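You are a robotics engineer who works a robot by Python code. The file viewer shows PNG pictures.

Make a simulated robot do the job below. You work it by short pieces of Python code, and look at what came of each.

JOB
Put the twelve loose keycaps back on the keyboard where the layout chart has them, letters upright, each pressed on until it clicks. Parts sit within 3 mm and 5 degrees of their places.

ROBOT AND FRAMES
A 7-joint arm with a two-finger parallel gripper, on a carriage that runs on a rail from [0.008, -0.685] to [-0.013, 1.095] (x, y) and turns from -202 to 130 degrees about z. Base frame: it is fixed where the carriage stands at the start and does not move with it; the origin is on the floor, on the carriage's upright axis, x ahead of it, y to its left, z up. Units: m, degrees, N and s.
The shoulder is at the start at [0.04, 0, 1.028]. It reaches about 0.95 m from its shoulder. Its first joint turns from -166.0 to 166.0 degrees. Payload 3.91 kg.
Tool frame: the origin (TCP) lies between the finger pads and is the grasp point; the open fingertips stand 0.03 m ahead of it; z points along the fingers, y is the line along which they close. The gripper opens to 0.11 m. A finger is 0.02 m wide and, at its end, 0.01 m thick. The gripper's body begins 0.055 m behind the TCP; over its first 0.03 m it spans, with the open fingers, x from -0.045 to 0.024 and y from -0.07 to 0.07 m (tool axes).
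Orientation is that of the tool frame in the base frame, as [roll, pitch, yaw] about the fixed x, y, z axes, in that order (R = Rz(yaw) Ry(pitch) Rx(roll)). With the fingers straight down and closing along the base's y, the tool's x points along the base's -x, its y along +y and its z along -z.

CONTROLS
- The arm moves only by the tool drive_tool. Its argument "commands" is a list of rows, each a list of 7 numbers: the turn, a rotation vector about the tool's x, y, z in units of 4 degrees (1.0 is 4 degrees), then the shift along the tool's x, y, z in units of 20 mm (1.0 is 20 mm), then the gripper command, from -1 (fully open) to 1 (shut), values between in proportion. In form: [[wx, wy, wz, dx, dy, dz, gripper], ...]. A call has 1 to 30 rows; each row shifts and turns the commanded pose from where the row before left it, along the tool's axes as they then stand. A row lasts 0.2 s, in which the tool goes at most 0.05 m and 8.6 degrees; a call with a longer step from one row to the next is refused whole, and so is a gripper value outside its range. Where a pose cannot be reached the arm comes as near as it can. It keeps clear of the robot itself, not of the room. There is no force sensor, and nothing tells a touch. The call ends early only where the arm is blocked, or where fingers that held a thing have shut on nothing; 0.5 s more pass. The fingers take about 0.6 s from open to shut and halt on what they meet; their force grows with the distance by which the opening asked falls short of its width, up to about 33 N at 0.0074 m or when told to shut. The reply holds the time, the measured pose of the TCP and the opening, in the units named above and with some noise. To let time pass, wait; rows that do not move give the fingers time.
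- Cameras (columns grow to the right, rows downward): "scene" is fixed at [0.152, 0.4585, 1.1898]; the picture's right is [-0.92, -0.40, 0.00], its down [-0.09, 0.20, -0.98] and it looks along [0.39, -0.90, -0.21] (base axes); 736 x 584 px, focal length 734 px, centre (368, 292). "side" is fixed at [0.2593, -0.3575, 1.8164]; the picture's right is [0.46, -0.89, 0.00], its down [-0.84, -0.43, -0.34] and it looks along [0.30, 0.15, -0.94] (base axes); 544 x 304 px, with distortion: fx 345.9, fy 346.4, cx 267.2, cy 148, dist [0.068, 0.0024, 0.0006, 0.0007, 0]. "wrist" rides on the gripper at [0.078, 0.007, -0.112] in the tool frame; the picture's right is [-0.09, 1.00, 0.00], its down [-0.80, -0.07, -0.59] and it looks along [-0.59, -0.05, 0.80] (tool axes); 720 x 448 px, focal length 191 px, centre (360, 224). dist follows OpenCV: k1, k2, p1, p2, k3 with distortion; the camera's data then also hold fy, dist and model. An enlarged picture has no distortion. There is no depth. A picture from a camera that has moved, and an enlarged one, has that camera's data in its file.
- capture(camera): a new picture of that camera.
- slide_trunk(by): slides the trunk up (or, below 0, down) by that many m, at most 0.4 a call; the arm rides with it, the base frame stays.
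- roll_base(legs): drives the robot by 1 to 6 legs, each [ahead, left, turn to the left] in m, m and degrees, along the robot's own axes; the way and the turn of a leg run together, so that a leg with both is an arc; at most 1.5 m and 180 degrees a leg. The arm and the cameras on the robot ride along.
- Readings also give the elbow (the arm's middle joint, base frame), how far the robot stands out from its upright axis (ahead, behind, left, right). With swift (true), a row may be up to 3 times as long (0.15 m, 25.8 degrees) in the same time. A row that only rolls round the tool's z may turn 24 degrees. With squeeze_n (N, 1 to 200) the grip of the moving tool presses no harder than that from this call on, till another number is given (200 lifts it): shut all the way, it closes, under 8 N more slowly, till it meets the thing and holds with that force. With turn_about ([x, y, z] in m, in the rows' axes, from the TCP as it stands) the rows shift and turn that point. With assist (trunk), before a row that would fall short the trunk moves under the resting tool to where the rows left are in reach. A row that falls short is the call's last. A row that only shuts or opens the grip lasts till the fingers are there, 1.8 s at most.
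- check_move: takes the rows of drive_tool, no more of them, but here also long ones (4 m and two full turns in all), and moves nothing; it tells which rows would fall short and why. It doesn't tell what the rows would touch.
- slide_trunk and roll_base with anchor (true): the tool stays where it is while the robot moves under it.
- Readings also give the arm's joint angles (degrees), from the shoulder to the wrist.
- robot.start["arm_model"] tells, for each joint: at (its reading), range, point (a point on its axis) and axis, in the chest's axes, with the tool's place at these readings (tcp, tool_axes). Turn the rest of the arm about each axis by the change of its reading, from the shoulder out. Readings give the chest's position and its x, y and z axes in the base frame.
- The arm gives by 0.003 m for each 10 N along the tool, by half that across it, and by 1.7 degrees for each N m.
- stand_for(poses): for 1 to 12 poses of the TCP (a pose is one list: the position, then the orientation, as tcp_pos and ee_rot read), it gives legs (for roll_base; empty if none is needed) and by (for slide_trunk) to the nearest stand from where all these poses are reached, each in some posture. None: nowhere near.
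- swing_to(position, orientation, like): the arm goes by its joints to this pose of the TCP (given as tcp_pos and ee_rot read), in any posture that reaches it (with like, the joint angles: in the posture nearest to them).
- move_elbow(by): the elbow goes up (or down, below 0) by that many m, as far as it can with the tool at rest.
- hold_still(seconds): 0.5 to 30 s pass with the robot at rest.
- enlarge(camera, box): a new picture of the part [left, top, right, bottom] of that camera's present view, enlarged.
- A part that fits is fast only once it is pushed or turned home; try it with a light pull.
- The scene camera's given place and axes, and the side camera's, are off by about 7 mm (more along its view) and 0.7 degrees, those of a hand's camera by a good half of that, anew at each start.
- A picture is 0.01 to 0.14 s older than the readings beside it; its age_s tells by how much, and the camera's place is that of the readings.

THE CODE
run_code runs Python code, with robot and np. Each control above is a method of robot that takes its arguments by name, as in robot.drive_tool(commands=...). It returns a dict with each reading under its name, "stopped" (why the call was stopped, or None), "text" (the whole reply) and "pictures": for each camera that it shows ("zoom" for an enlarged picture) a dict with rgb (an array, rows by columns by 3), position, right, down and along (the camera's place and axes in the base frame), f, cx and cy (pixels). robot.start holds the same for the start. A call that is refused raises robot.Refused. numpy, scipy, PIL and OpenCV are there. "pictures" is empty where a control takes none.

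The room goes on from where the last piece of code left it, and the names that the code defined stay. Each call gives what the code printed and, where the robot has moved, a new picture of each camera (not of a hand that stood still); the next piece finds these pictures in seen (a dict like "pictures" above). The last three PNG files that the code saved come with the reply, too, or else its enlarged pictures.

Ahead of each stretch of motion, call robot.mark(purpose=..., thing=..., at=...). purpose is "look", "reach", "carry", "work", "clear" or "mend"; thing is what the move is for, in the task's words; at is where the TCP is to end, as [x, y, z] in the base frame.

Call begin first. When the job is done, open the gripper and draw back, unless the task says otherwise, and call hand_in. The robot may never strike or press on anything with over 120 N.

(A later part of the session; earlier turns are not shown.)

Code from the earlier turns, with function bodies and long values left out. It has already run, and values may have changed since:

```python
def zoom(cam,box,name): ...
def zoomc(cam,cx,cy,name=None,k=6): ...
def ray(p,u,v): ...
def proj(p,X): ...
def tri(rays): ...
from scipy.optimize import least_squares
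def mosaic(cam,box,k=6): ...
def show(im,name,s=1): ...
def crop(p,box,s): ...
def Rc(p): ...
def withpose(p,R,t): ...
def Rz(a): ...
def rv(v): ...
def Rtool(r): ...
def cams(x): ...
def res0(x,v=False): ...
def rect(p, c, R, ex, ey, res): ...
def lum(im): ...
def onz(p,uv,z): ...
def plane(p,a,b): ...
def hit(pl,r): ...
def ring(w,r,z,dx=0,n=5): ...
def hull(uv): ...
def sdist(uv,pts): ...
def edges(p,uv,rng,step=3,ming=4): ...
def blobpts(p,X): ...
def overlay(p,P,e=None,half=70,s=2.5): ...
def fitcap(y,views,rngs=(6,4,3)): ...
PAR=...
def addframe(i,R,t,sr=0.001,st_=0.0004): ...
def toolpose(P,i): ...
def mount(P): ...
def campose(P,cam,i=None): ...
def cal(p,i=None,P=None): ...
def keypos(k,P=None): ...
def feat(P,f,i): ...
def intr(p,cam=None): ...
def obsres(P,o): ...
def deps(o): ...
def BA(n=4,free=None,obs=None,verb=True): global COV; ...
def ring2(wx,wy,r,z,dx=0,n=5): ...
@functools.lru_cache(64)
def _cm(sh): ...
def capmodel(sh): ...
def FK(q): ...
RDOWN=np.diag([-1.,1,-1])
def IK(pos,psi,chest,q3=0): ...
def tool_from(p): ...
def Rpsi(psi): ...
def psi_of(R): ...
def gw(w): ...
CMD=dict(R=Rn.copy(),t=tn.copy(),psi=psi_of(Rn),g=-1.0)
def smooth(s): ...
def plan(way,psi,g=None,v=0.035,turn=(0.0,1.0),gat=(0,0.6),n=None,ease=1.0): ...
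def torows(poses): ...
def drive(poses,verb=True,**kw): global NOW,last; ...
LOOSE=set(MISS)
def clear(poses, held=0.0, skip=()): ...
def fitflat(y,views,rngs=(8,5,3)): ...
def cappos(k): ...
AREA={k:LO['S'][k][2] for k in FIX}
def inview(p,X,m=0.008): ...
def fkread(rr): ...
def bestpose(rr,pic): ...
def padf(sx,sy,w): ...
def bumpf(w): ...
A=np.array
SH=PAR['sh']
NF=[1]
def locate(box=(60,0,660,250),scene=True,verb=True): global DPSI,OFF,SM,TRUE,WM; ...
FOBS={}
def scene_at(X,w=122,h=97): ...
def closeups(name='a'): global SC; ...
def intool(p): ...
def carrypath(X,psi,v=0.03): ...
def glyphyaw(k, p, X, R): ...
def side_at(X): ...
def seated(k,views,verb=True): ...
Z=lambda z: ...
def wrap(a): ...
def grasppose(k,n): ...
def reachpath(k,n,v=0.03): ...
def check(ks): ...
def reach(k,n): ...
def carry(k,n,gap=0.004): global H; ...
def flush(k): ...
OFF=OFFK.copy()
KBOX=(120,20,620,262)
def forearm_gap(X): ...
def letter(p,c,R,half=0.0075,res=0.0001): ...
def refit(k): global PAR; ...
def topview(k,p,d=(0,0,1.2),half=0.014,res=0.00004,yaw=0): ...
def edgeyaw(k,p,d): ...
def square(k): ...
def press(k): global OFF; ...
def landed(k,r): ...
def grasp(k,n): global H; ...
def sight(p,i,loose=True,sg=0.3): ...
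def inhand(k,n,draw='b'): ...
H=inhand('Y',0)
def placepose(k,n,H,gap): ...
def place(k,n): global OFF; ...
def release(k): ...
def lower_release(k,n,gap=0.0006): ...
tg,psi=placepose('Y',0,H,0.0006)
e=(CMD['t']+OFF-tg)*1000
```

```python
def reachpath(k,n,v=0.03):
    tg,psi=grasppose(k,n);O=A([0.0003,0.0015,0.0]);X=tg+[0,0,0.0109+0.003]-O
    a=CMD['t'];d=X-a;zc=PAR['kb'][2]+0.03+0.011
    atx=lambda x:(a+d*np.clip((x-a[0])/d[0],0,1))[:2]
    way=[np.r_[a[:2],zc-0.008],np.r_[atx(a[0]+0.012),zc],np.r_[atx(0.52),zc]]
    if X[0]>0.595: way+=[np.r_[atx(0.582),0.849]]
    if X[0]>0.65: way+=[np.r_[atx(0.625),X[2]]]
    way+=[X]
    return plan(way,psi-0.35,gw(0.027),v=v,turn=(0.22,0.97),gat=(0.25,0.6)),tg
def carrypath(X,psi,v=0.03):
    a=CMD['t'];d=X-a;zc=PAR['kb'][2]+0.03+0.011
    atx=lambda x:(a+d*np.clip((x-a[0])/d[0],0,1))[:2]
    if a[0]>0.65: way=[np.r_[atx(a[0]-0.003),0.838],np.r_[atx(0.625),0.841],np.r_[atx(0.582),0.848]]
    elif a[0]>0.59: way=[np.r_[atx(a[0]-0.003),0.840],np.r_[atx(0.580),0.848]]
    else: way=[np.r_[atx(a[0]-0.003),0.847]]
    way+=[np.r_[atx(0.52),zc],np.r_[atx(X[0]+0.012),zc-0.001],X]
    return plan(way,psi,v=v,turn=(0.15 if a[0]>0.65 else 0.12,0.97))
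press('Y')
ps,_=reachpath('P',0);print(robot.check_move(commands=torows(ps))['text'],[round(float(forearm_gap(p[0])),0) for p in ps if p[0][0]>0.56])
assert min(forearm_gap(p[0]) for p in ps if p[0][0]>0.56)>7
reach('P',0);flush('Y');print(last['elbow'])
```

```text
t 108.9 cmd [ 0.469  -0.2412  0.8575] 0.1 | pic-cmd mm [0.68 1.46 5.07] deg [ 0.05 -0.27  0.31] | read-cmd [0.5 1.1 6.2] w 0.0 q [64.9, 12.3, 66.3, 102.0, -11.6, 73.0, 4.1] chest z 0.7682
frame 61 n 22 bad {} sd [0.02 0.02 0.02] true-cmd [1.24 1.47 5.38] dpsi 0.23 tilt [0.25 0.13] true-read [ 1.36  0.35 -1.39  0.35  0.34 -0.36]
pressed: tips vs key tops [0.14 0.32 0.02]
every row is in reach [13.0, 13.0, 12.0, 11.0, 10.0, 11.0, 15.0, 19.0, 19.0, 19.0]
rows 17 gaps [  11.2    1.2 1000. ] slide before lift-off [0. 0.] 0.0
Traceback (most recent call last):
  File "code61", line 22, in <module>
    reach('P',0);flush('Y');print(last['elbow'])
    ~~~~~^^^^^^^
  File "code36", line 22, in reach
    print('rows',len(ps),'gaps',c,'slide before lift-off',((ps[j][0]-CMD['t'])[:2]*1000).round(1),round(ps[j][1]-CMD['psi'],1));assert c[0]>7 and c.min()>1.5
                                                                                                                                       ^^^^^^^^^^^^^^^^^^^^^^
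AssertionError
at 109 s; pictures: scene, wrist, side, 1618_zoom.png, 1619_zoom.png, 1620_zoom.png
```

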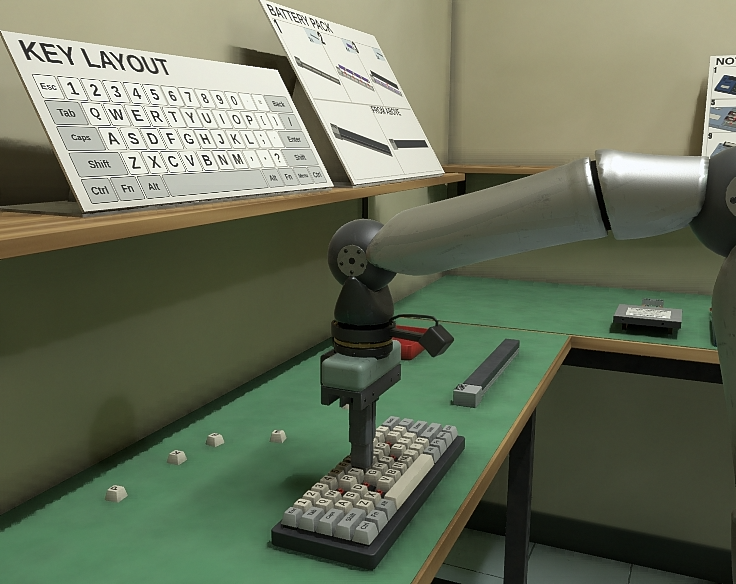

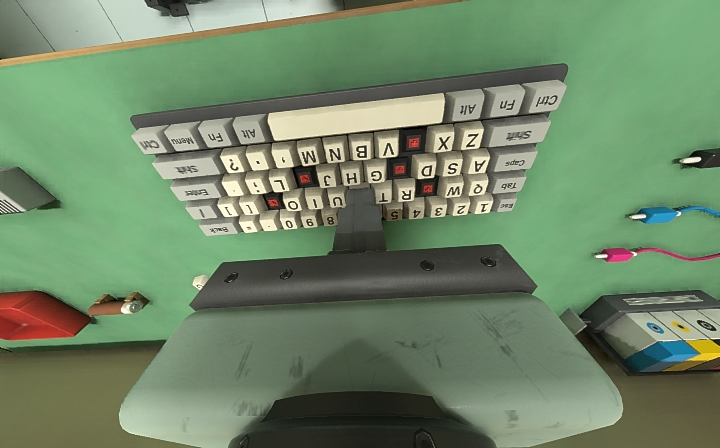

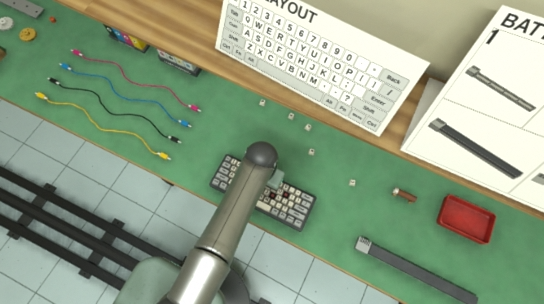

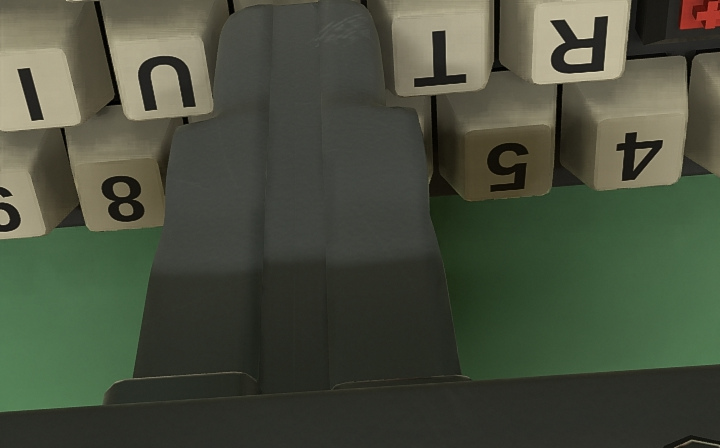

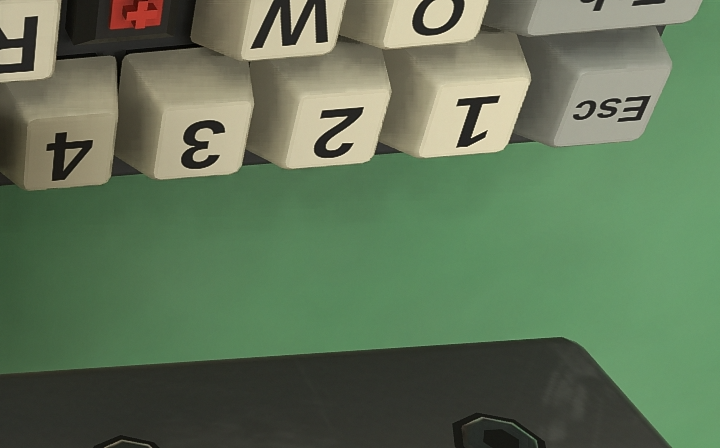

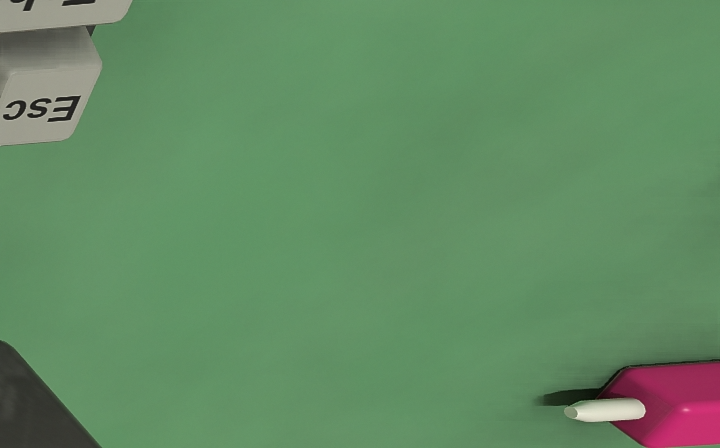

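```python
def reach(k,n):
    ps,tg=reachpath(k,n)
    sv=dict(CMD);j=next(i for i,p in enumerate(ps) if p[0][2]>PAR['kb'][2]+0.0325)
    CMD.update(t=ps[j][0],psi=ps[j][1],g=ps[j][2]);c=clear(ps[j+1:],skip=k);CMD.update(sv)
    fg=min([forearm_gap(p[0]) for p in ps if p[0][0]>0.56]+[99])
    print('rows',len(ps),'gaps',c,'forearm %.0f'%fg,'at lift-off',((ps[j][0]-CMD['t'])*1000).round(1));assert c[0]>7 and c.min()>1.5 and fg>7
    robot.mark(purpose='reach',thing='keycap '+k,at=tg.tolist())
    drive(ps);locate();closeups();print('hover err',((CMD['t']+OFF-tg)*1000).round(2),'seen',[o[2][1] for o in FOBS[NF[0]]])
reach('P',0);flush('Y');print(last['elbow'])
```

```text
rows 17 gaps [  11.2    7.1 1000. ] forearm 10 at lift-off [ 2.6  1.4 12.4]
t 112.8 cmd [ 0.711  -0.116   0.8433] 5.01 | pic-cmd mm [ 0.99  3.1  -1.03] deg [0.02 0.28 0.33] | read-cmd [1.2 2.2 1.1] w 0.0259 q [6.9, 55.8, 48.6, 33.6, -38.8, 99.6, 12.9] chest z 0.7681
frame 62 n 3 bad {} sd [0.08 0.04 0.12] true-cmd [0.29 3.69 0.06] dpsi 0.33 tilt [-0.28  0.07] true-read [ 0.76  0.04 -0.09 -0.58  1.   -0.16]
hover err [-0.01  2.19 13.96] seen ['F', 'K', 'P']
Y scene offset at key-top level [-0.12  0.17] yaw 0.0
[0.3723, -0.199, 0.9627]
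at 113 s; pictures: scene, wrist, side, a.png
```

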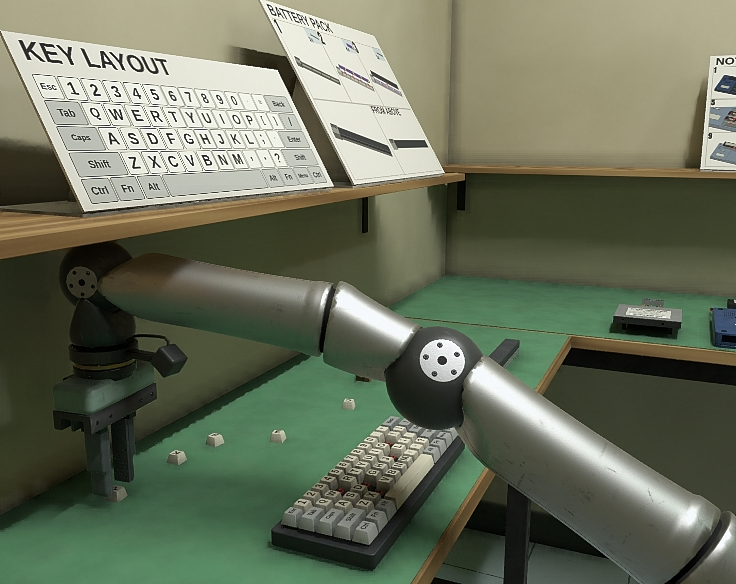

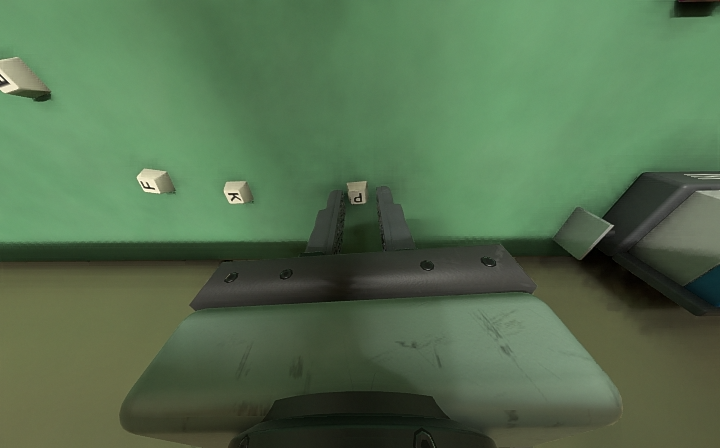

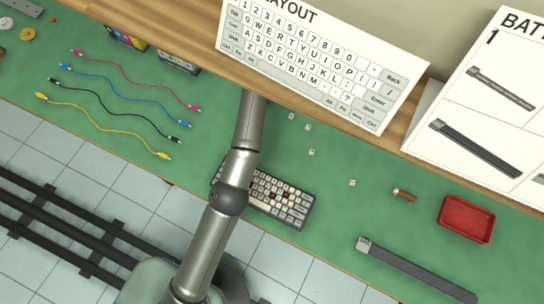

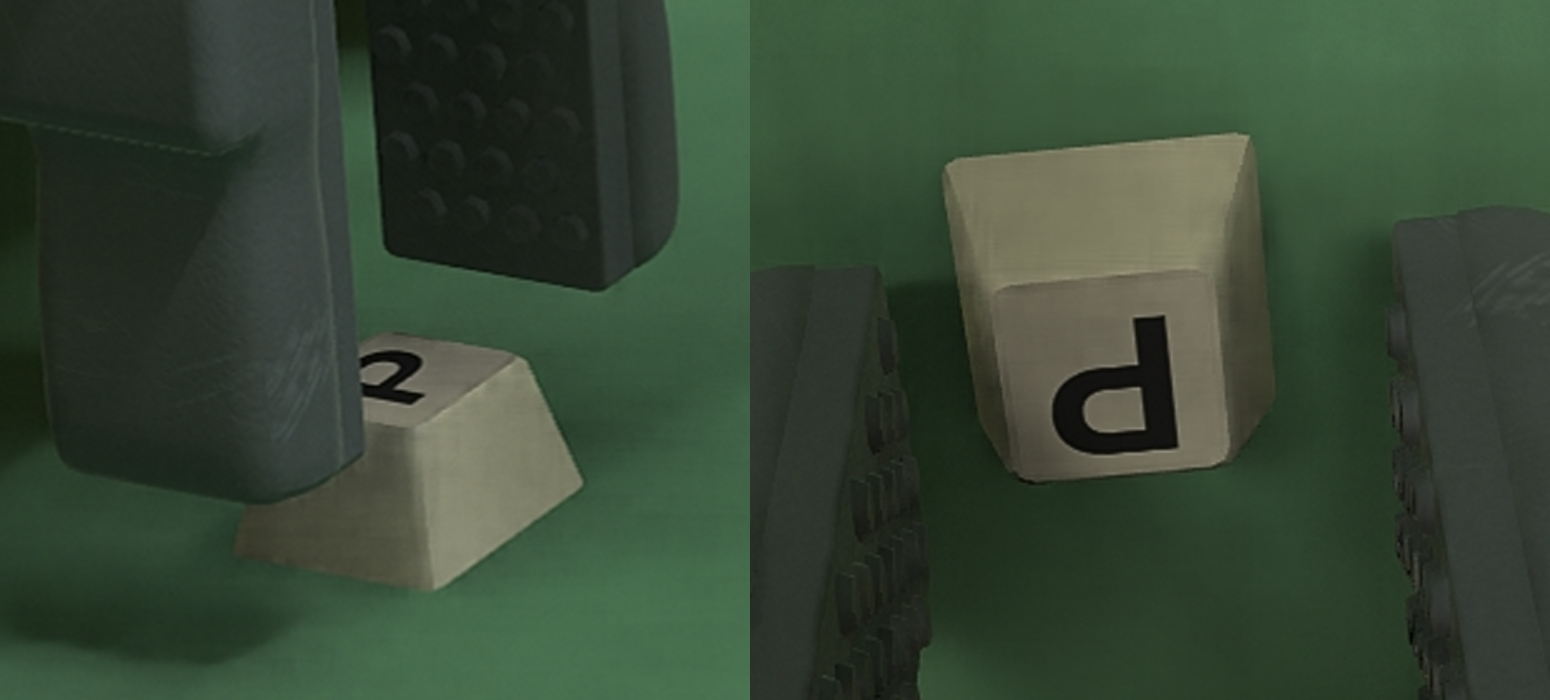

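```python
def grasp(k,n):
    global H
    y,ob,fu=fitflat(PAR['c'+k].copy(),[cal(WM,NF[0]),SC],rngs=(5,3))
    d=(y[:2]-PAR['c'+k][:2])*1000;print(k,'outline vs expected',d.round(2),np.degrees(y[2]-PAR['c'+k][2]).round(1),'inl',(abs(fu)<0.7).sum())
    assert abs(d).max()<0.7 and (abs(fu)<0.7).sum()>40
    tg,psi=grasppose(k,n);tg=tg+Rpsi(psi)@[0,0.0004,0];X=CMD['t']+(tg-OFF-CMD['t'])*[0.7,0.7,1]-[0,0,0.0011];p_=psi-0.35
    err=lambda:Rpsi(psi).T@(CMD['t']+OFF-tg)*1000*[1,1,-1]
    drive(plan([X],p_,gw(0.024),n=4));locate();e=err();print('err (tool x, y, up)',e.round(2))
    ps=[];X=CMD['t'].copy()
    if e[2]>0.3: X=X-[0,0,e[2]/1000+0.0005];ps=[(X,p_,CMD['g'])]*2
    drive(ps+[(X,p_,1.0)],squeeze_n=8);LOOSE.discard(k)
    locate();closeups();print('err',err().round(2));H=inhand(k,n)
grasp('P',0)
```

```text
P outline vs expected [-0.03  0.09] 0.3 inl 173
t 113.8 cmd [ 0.711  -0.1173  0.8283] 5.01 | pic-cmd mm [-0.37  2.33  0.39] deg [0.05 0.17 0.28] | read-cmd [-0.8  2.8  1.4] w 0.0259 q [8.8, 55.1, 48.7, 38.3, -38.2, 96.5, 14.1] chest z 0.7681
frame 63 n 3 bad {} sd [0.07 0.04 0.11] true-cmd [-0.44  3.19  1.41] dpsi 0.30 tilt [-0.17  0.04] true-read [-0.04  0.03  0.36  0.08  0.77  0.3 ]
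err (tool x, y, up) [0.72 0.11 0.24]
t 115.0 cmd [ 0.711  -0.1173  0.8283] 5.01 | pic-cmd mm [-0.47  2.3   0.39] deg [0.03 0.17 0.28] | read-cmd [-0.8  2.8  1.5] w 0.017 q [8.8, 55.1, 48.7, 38.3, -38.2, 96.5, 14.1] chest z 0.7681
frame 64 n 2 bad {} sd [0.15 0.12 0.21] true-cmd [-0.41  3.07  1.25] dpsi 0.31 tilt [-0.17 -0.  ] true-read [-0.6   0.07  0.44  0.16  0.68  0.1 ]
err [ 0.7  -0.02  0.09]
P in hand: rot [12.3  0.3 -0. ] bottom centre [-0.76 -0.23 27.72] lowest below tips -0.3 inl 162 125 55
at 115 s; pictures: scene, wrist, side, a.png, b.png
```

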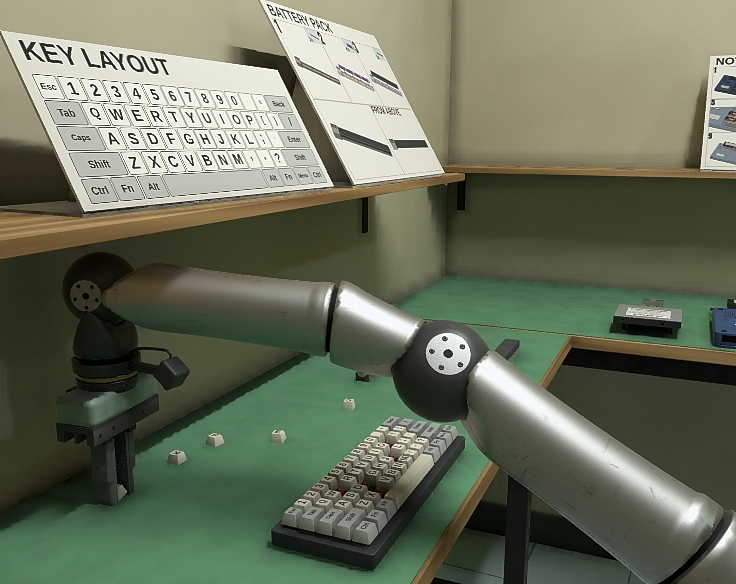

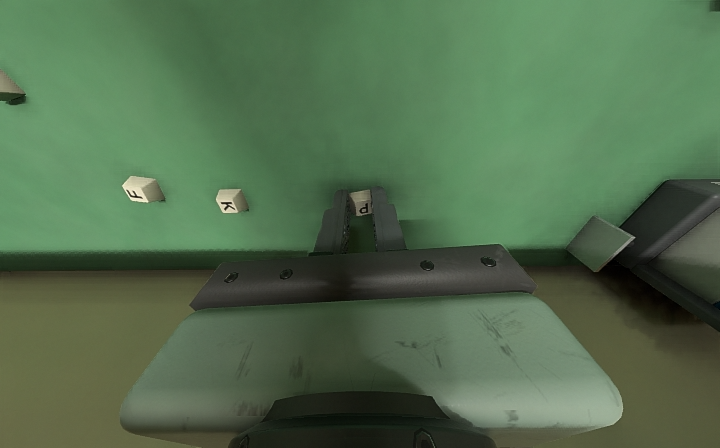

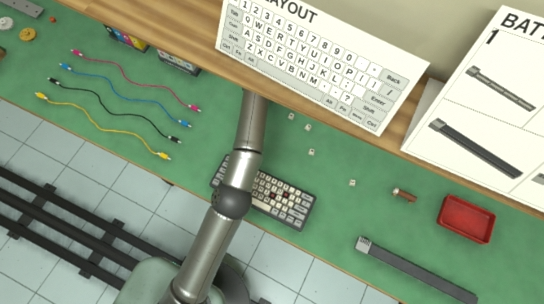

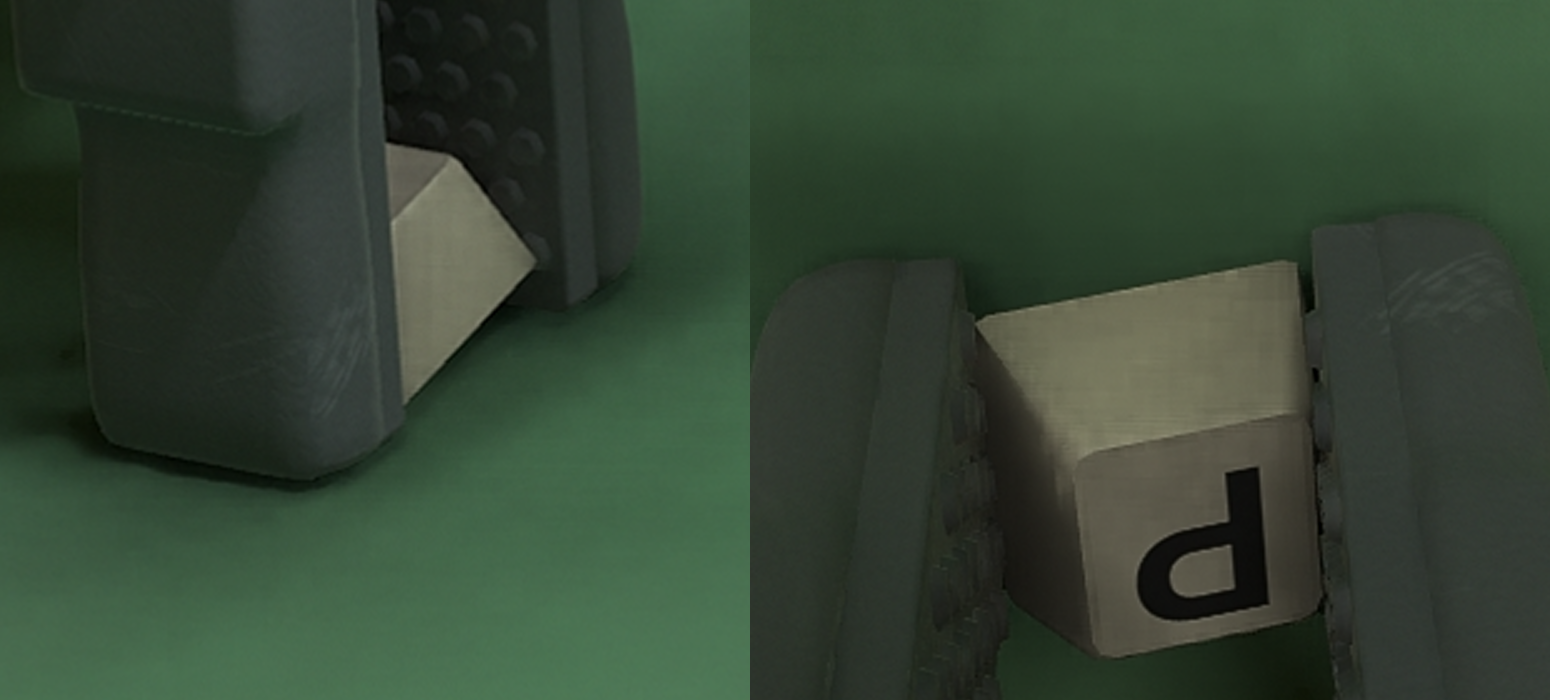

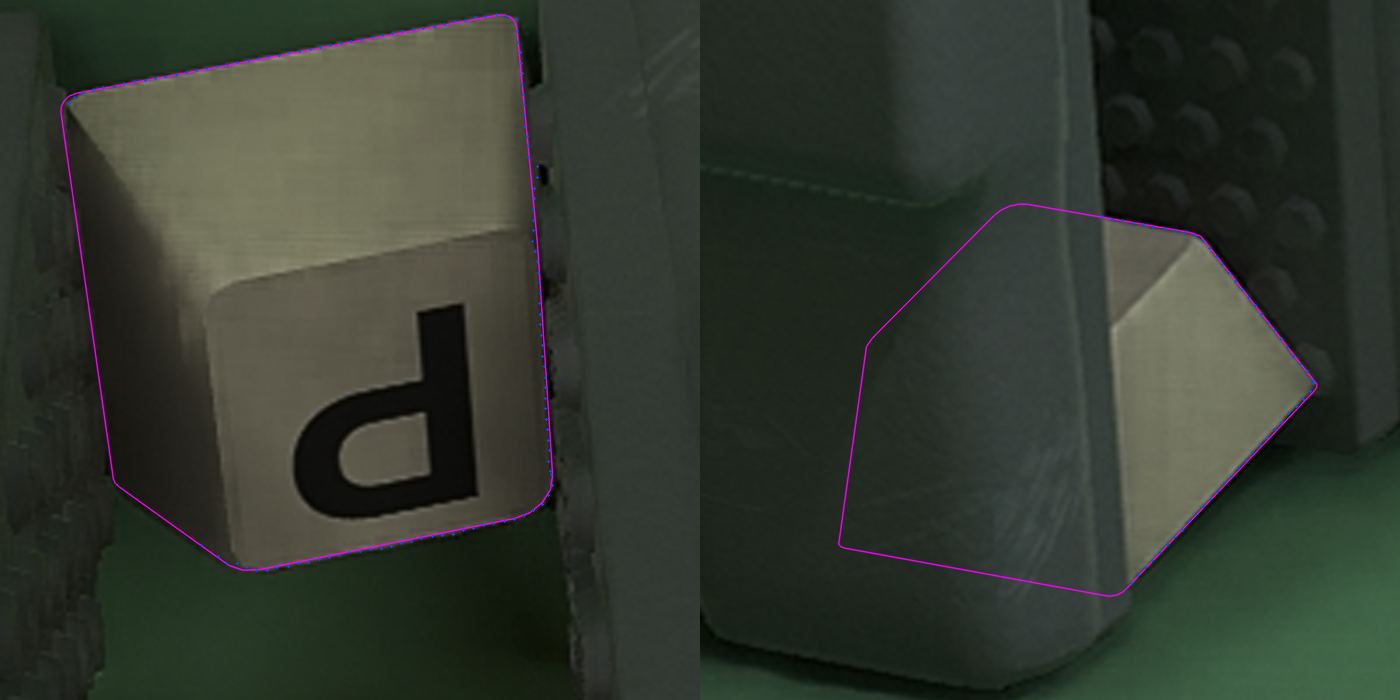

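```python
landed('P',place('P',0))
```

```text
rows 21 gaps [  12.2    3.6 1000. ]
t 119.4 cmd [ 0.4698 -0.3173  0.867 ] 0.29 | pic-cmd mm [ 2.1   2.52 -1.93] deg [-0.01  0.13  0.37] | read-cmd [ 2.1  2.9 -0.6] w 0.017 q [71.3, 16.6, 66.2, 98.4, -15.7, 75.3, -2.5] chest z 0.7683
frame 65 n 21 bad {} sd [0.04 0.02 0.07] true-cmd [ 1.9   1.56 -0.82] dpsi 0.42 tilt [-0.11 -0.09] true-read [-1.39 -0.4   0.92 -0.13 -0.72  0.2 ]
err [ 1.6   0.46 -0.72]
P in hand: rot [12.4 -0.1 -0. ] bottom centre [-0.7  -0.26 27.58] lowest below tips -0.5 inl 123 127 36
t 120.1 cmd [ 0.4687 -0.3177  0.8643] 0.25 | pic-cmd mm [ 0.39  0.64 -1.91] deg [-0.19  0.12  0.44] | read-cmd [-0.1  1.2  0.3] w 0.017 q [71.4, 16.5, 66.1, 98.8, -15.7, 74.9, -2.6] chest z 0.7683
frame 66 n 21 bad {} sd [0.04 0.02 0.07] true-cmd [ 2.01  1.48 -0.18] dpsi 0.43 tilt [-0.12 -0.14] true-read [ 0.9   0.14 -0.33  1.47  0.72  0.38]
err [0.5  0.03 0.65]
t 120.7 cmd [ 0.4687 -0.3177  0.8643] 0.25 | pic-cmd mm [ 0.38  0.66 -2.42] deg [-0.18  0.12  0.45] | read-cmd [ 1.4  0.9 -0.6] w 0.0212 q [71.4, 16.5, 66.1, 98.8, -15.7, 74.9, -2.6] chest z 0.7683
frame 67 n 21 bad {} sd [0.04 0.02 0.07] true-cmd [ 1.99  1.53 -0.75] dpsi 0.43 tilt [-0.13 -0.13] true-read [ 0.95  0.08 -0.35  0.85  0.88  0.37]
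P off seat mm [-0.67  0.45  2.  ] (z assumed) ['wrist'] miss 0.00 yaw [-4.8] fit [0.05]
landed [-0.23  0.41  1.2 ] edge yaw -4.2
at 121 s; pictures: scene, wrist, side, a.png, b.png
```

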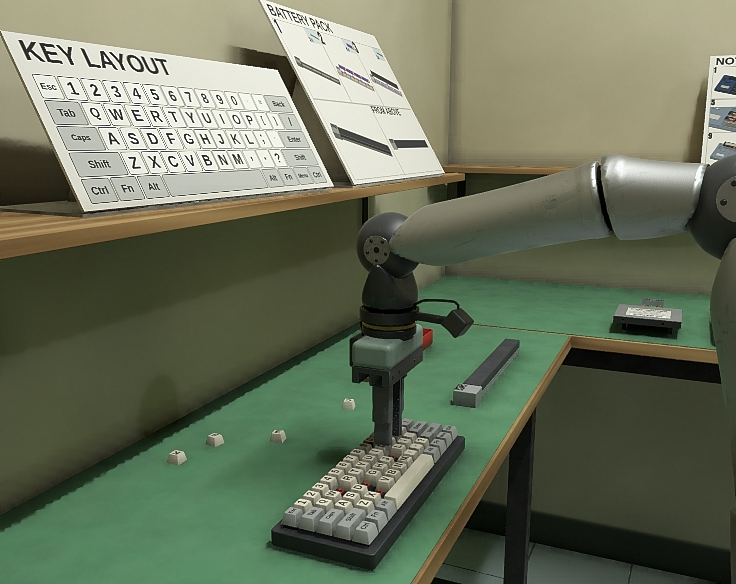

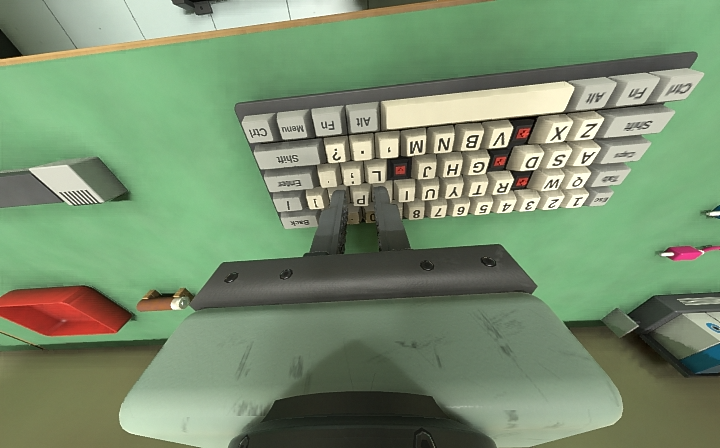

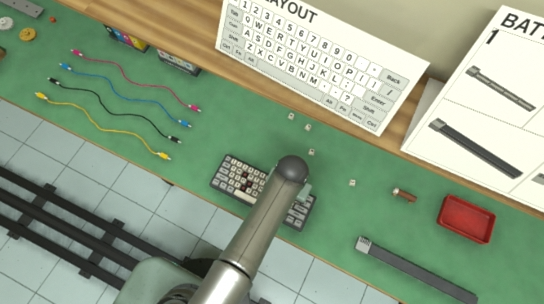

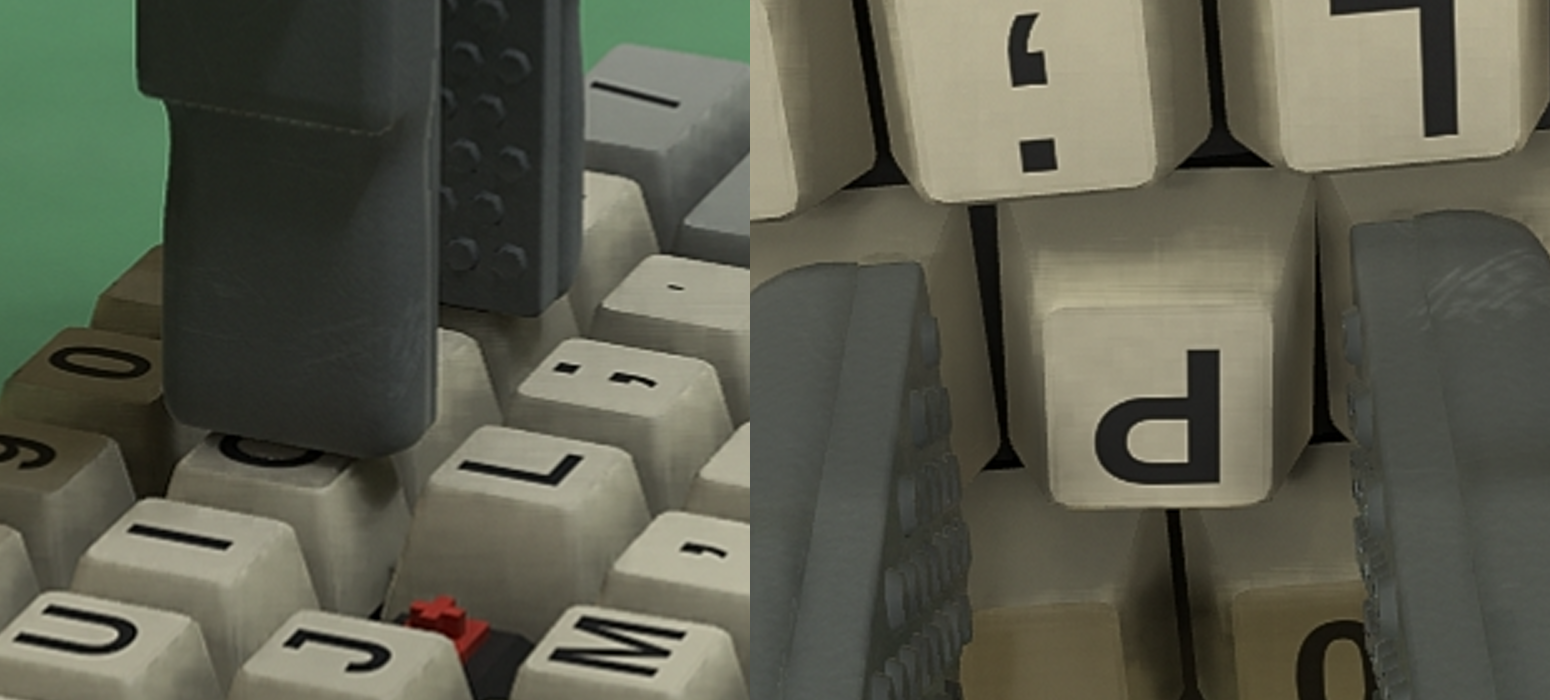

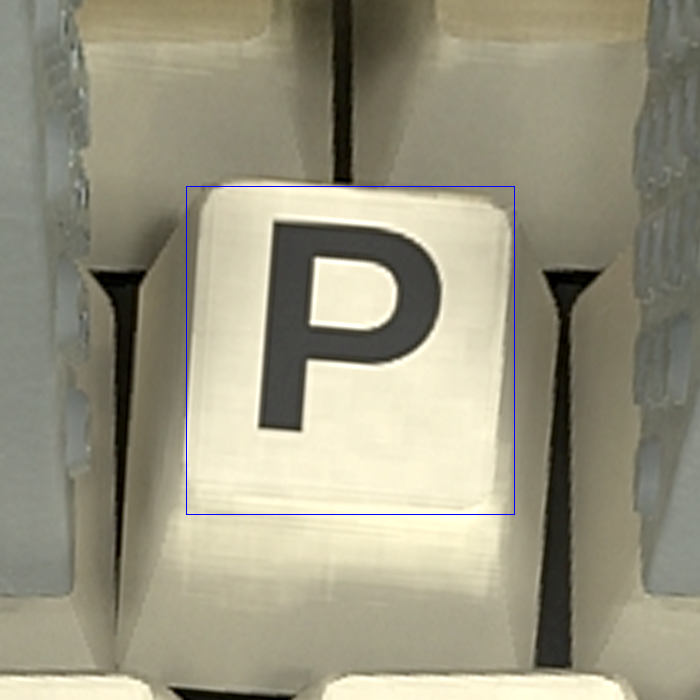

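```python
def square(k):
    e=CMD['t']+OFF-keypos(k)-[0,0,0.03];X=CMD['t']-[0,0,max(0,e[2]-0.00025)];p_=np.degrees(PAR['kb'][3])+90*round(CMD['psi']/90)-0.35
    robot.mark(purpose='work',thing='keycap '+k,at=(X+OFF).tolist())
    drive([(X,p_,gw(0.017)),(X,p_,gw(0.0127))],squeeze_n=3);locate(KBOX);closeups();print('tips',((CMD['t']+OFF-keypos(k)-[0,0,0.03])*1000).round(2))
    return landed(k,seated(k,[cal(WM,NF[0]),SC]))
square('P')
```

```text
t 121.7 cmd [ 0.4687 -0.3177  0.8639] 0.25 | pic-cmd mm [ 0.4   0.55 -1.88] deg [-0.18  0.11  0.45] | read-cmd [1.5 0.8 0. ] w 0.0114 q [71.4, 16.5, 66.1, 98.8, -15.7, 74.9, -2.6] chest z 0.7683
frame 68 n 22 bad {'9': [-0.07, 0.24]} sd [0.04 0.02 0.06] true-cmd [ 1.99  1.42 -0.07] dpsi 0.42 tilt [-0.11 -0.14] true-read [ 0.7  -0.   -0.4   0.79  0.87  0.51]
tips [-0.23  0.01  0.93]
P off seat mm [-0.71  0.98  2.  ] (z assumed) ['wrist'] miss 0.00 yaw [-1.0] fit [0.09]
landed [-0.27  0.95  1.2 ] edge yaw 0.6
at 122 s; pictures: scene, wrist, side, a.png, b.png
```

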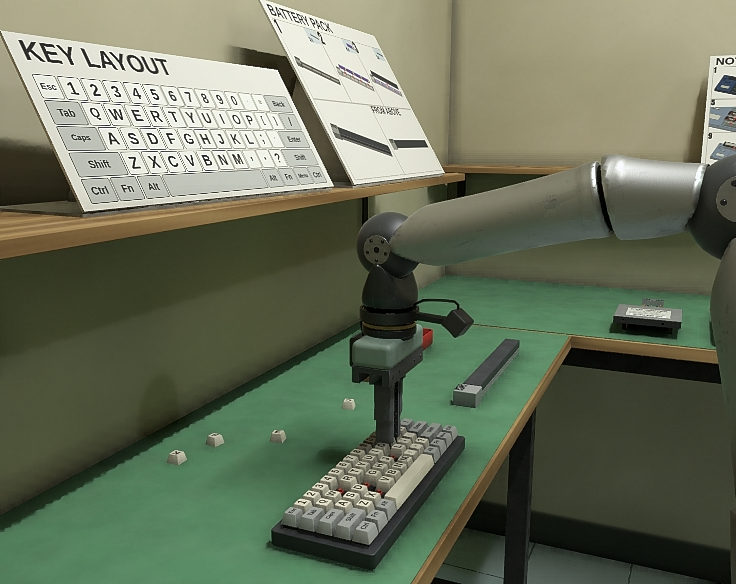

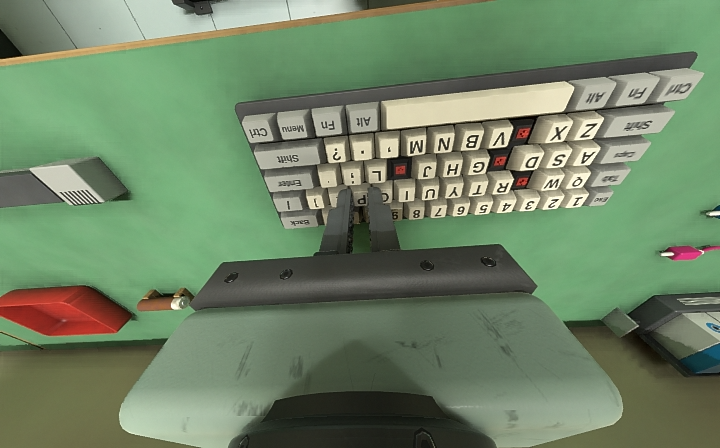

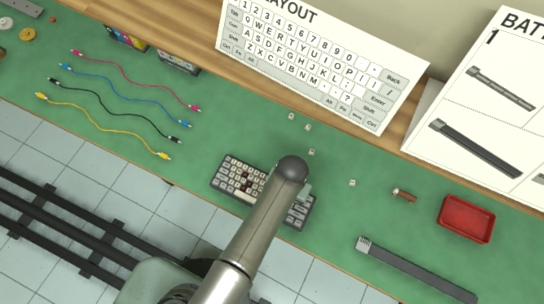

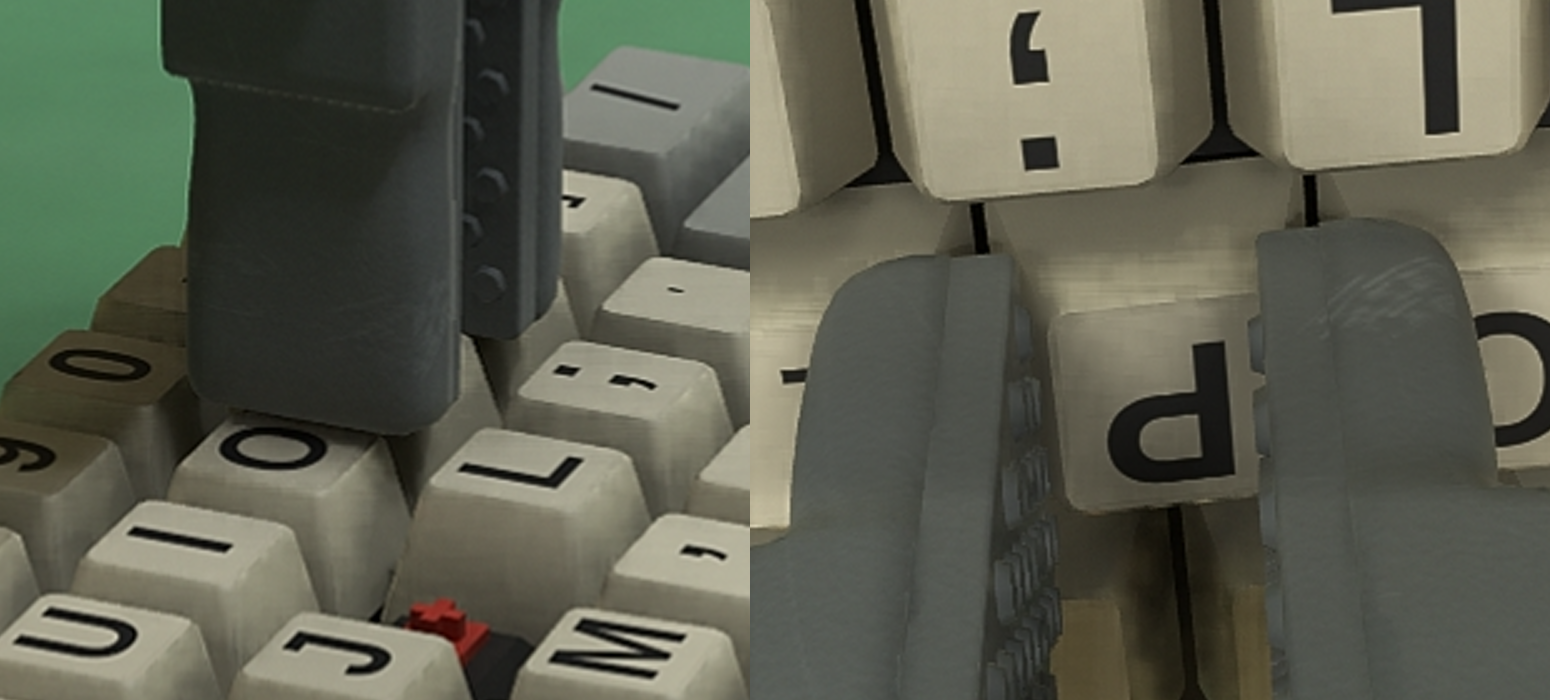

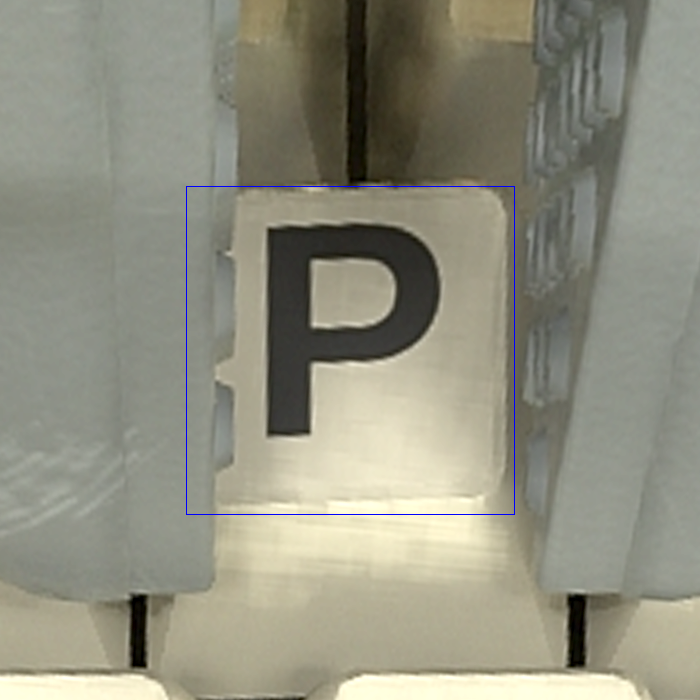

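```python
drive([(CMD['t'].copy(),CMD['psi'],gw(0.017))]);locate(KBOX);closeups();landed('P',seated('P',[cal(WM,NF[0]),SC]))
```

```text
t 122.3 cmd [ 0.4687 -0.3177  0.8639] 0.25 | pic-cmd mm [ 1.6   1.52 -2.4 ] deg [-0.1   0.12  0.53] | read-cmd [1.5 0.8 0.4] w 0.0174 q [71.4, 16.5, 66.1, 98.9, -15.7, 74.8, -2.6] chest z 0.7683
frame 69 n 21 bad {} sd [0.04 0.02 0.07] true-cmd [ 1.99  1.47 -0.95] dpsi 0.44 tilt [-0.12 -0.11] true-read [-0.21  0.07 -1.59  0.34  0.47 -0.2 ]
P off seat mm [-0.54 -0.14  2.  ] (z assumed) ['wrist'] miss 0.00 yaw [0.3] fit [0.05]
landed [-0.1  -0.17  1.2 ] edge yaw 0.4
at 122 s; pictures: scene, wrist, side, a.png, b.png
```

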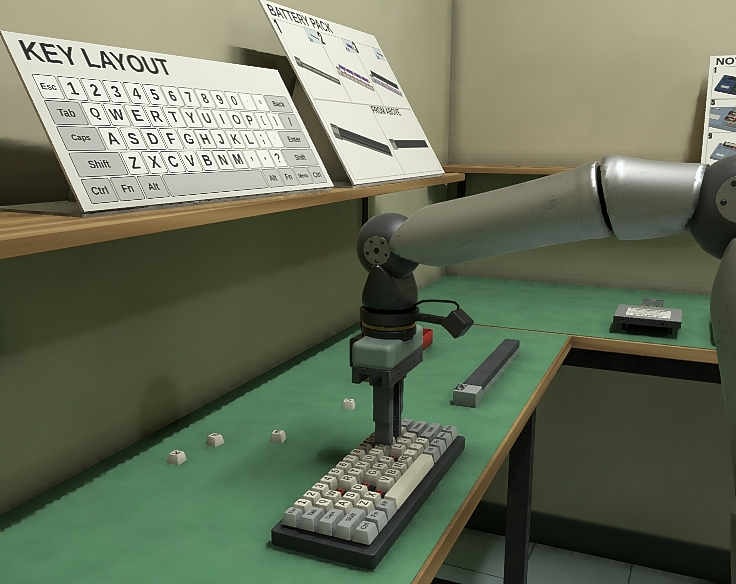

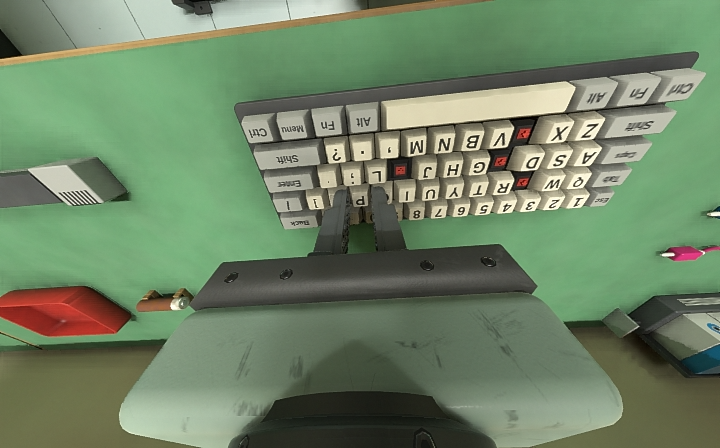

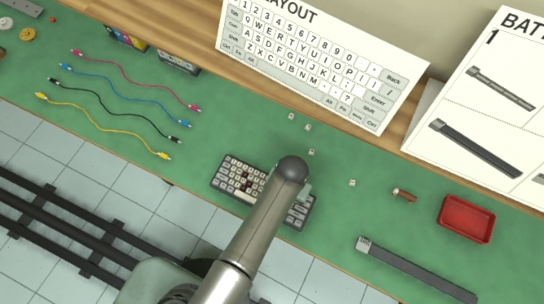

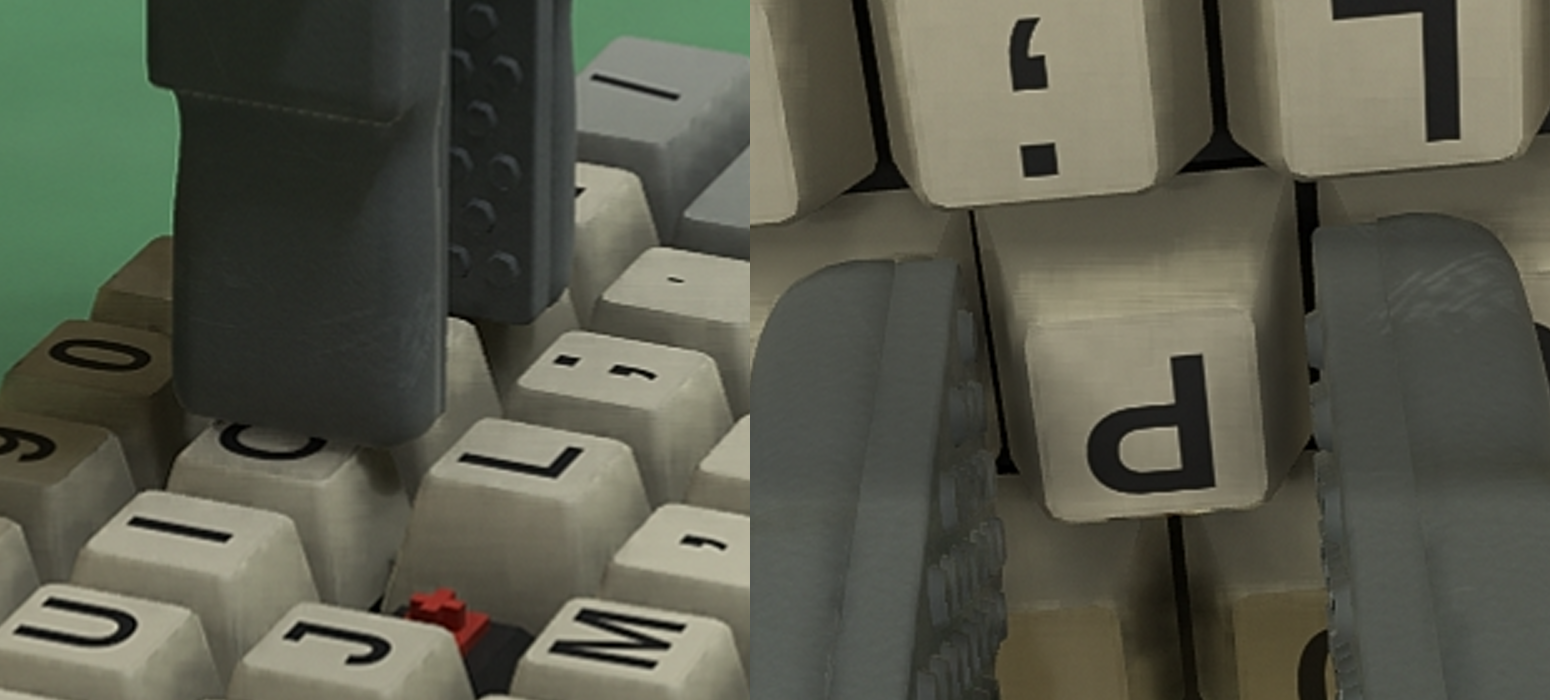

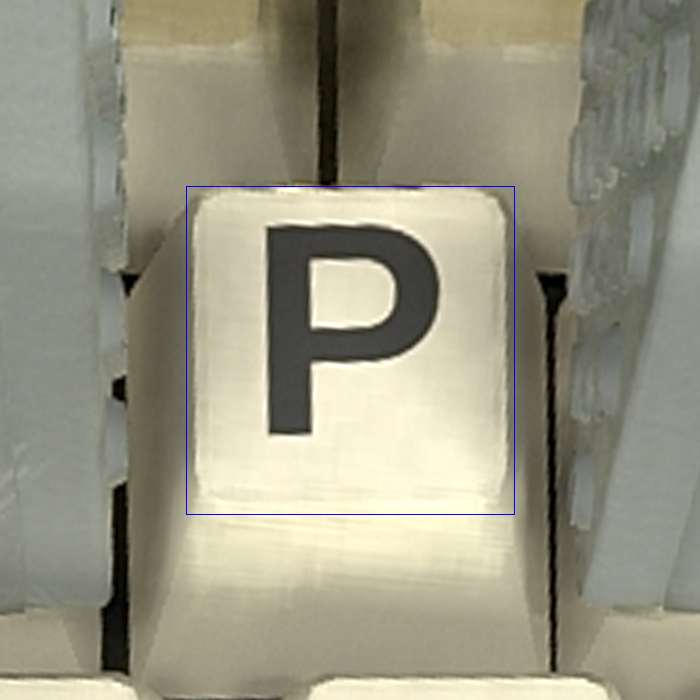

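```python
press('P');reach('K',-1);flush('P');print(last['elbow']);grasp('K',-1)
```

```text
t 124.1 cmd [ 0.4689 -0.3177  0.8593] 0.25 | pic-cmd mm [0.3  2.15 2.38] deg [-0.09 -0.05  0.49] | read-cmd [0.4 1.6 4.7] w 0.0 q [71.4, 16.3, 65.9, 99.1, -15.5, 74.5, -2.8] chest z 0.7688
frame 70 n 23 bad {} sd [0.04 0.02 0.06] true-cmd [1.03 1.43 3.4 ] dpsi 0.42 tilt [-0.   -0.12] true-read [-0.53  0.9  -1.26  0.58 -0.13 -0.39]
pressed: tips vs key tops [-0.97 -0.04 -0.15]
rows 16 gaps [  11.7    2.7 1000. ] forearm 10 at lift-off [0.  0.  6.3]
t 127.7 cmd [ 0.7106 -0.2198  0.8433] 0.93 | pic-cmd mm [ 0.53  1.83 -2.06] deg [0.01 0.23 0.6 ] | read-cmd [ 1.2  2.9 -0.6] w 0.0276 q [16.9, 54.8, 48.8, 36.2, -38.2, 98.5, 8.5] chest z 0.7684
frame 71 n 3 bad {} sd [0.07 0.04 0.1 ] true-cmd [ 1.5   2.65 -0.53] dpsi 0.53 tilt [-0.18  0.03] true-read [ 0.43 -0.9  -1.09  0.76  0.42  0.39]
hover err [ 1.2   1.15 13.37] seen ['E', 'F', 'K']
P scene offset at key-top level [-0.08  0.17] yaw -0.5
[0.3607, -0.255, 0.9686]
K outline vs expected [-0.01  0.08] 0.4 inl 180
t 128.8 cmd [ 0.7097 -0.2204  0.8289] 0.93 | pic-cmd mm [ 0.47  2.19 -0.12] deg [0.01 0.18 0.55] | read-cmd [-1.7  2.3  2.3] w 0.0244 q [18.5, 54.2, 48.8, 40.5, -37.7, 95.7, 9.6] chest z 0.7684
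frame 72 n 3 bad {} sd [0.06 0.04 0.09] true-cmd [0.81 2.38 0.61] dpsi 0.55 tilt [-0.14  0.02] true-read [ 0.26 -0.61  0.01  1.38  0.34 -0.57]
err (tool x, y, up) [ 0.33 -0.03  0.03]
t 129.8 cmd [ 0.7097 -0.2204  0.8289] 0.93 | pic-cmd mm [0.65 1.79 0.15] deg [-0.11 -0.01  0.57] | read-cmd [0.2 2.1 1.5] w 0.0176 q [18.7, 54.1, 48.8, 40.8, -37.7, 95.4, 9.6] chest z 0.7684
frame 73 n 2 bad {} sd [0.08 0.06 0.12] true-cmd [0.76 1.69 0.63] dpsi 0.53 tilt [ 0.05 -0.08] true-read [ 0.4  -0.54 -0.58  0.38  0.18 -0.26]
err [ 0.39 -0.72  0.06]
K in hand: rot [-9.4  0.2 -0.2] bottom centre [-0.36  0.13 28.88] lowest below tips 0.4 inl 106 143 49
at 130 s; pictures: scene, wrist, side, a.png, b.png
```

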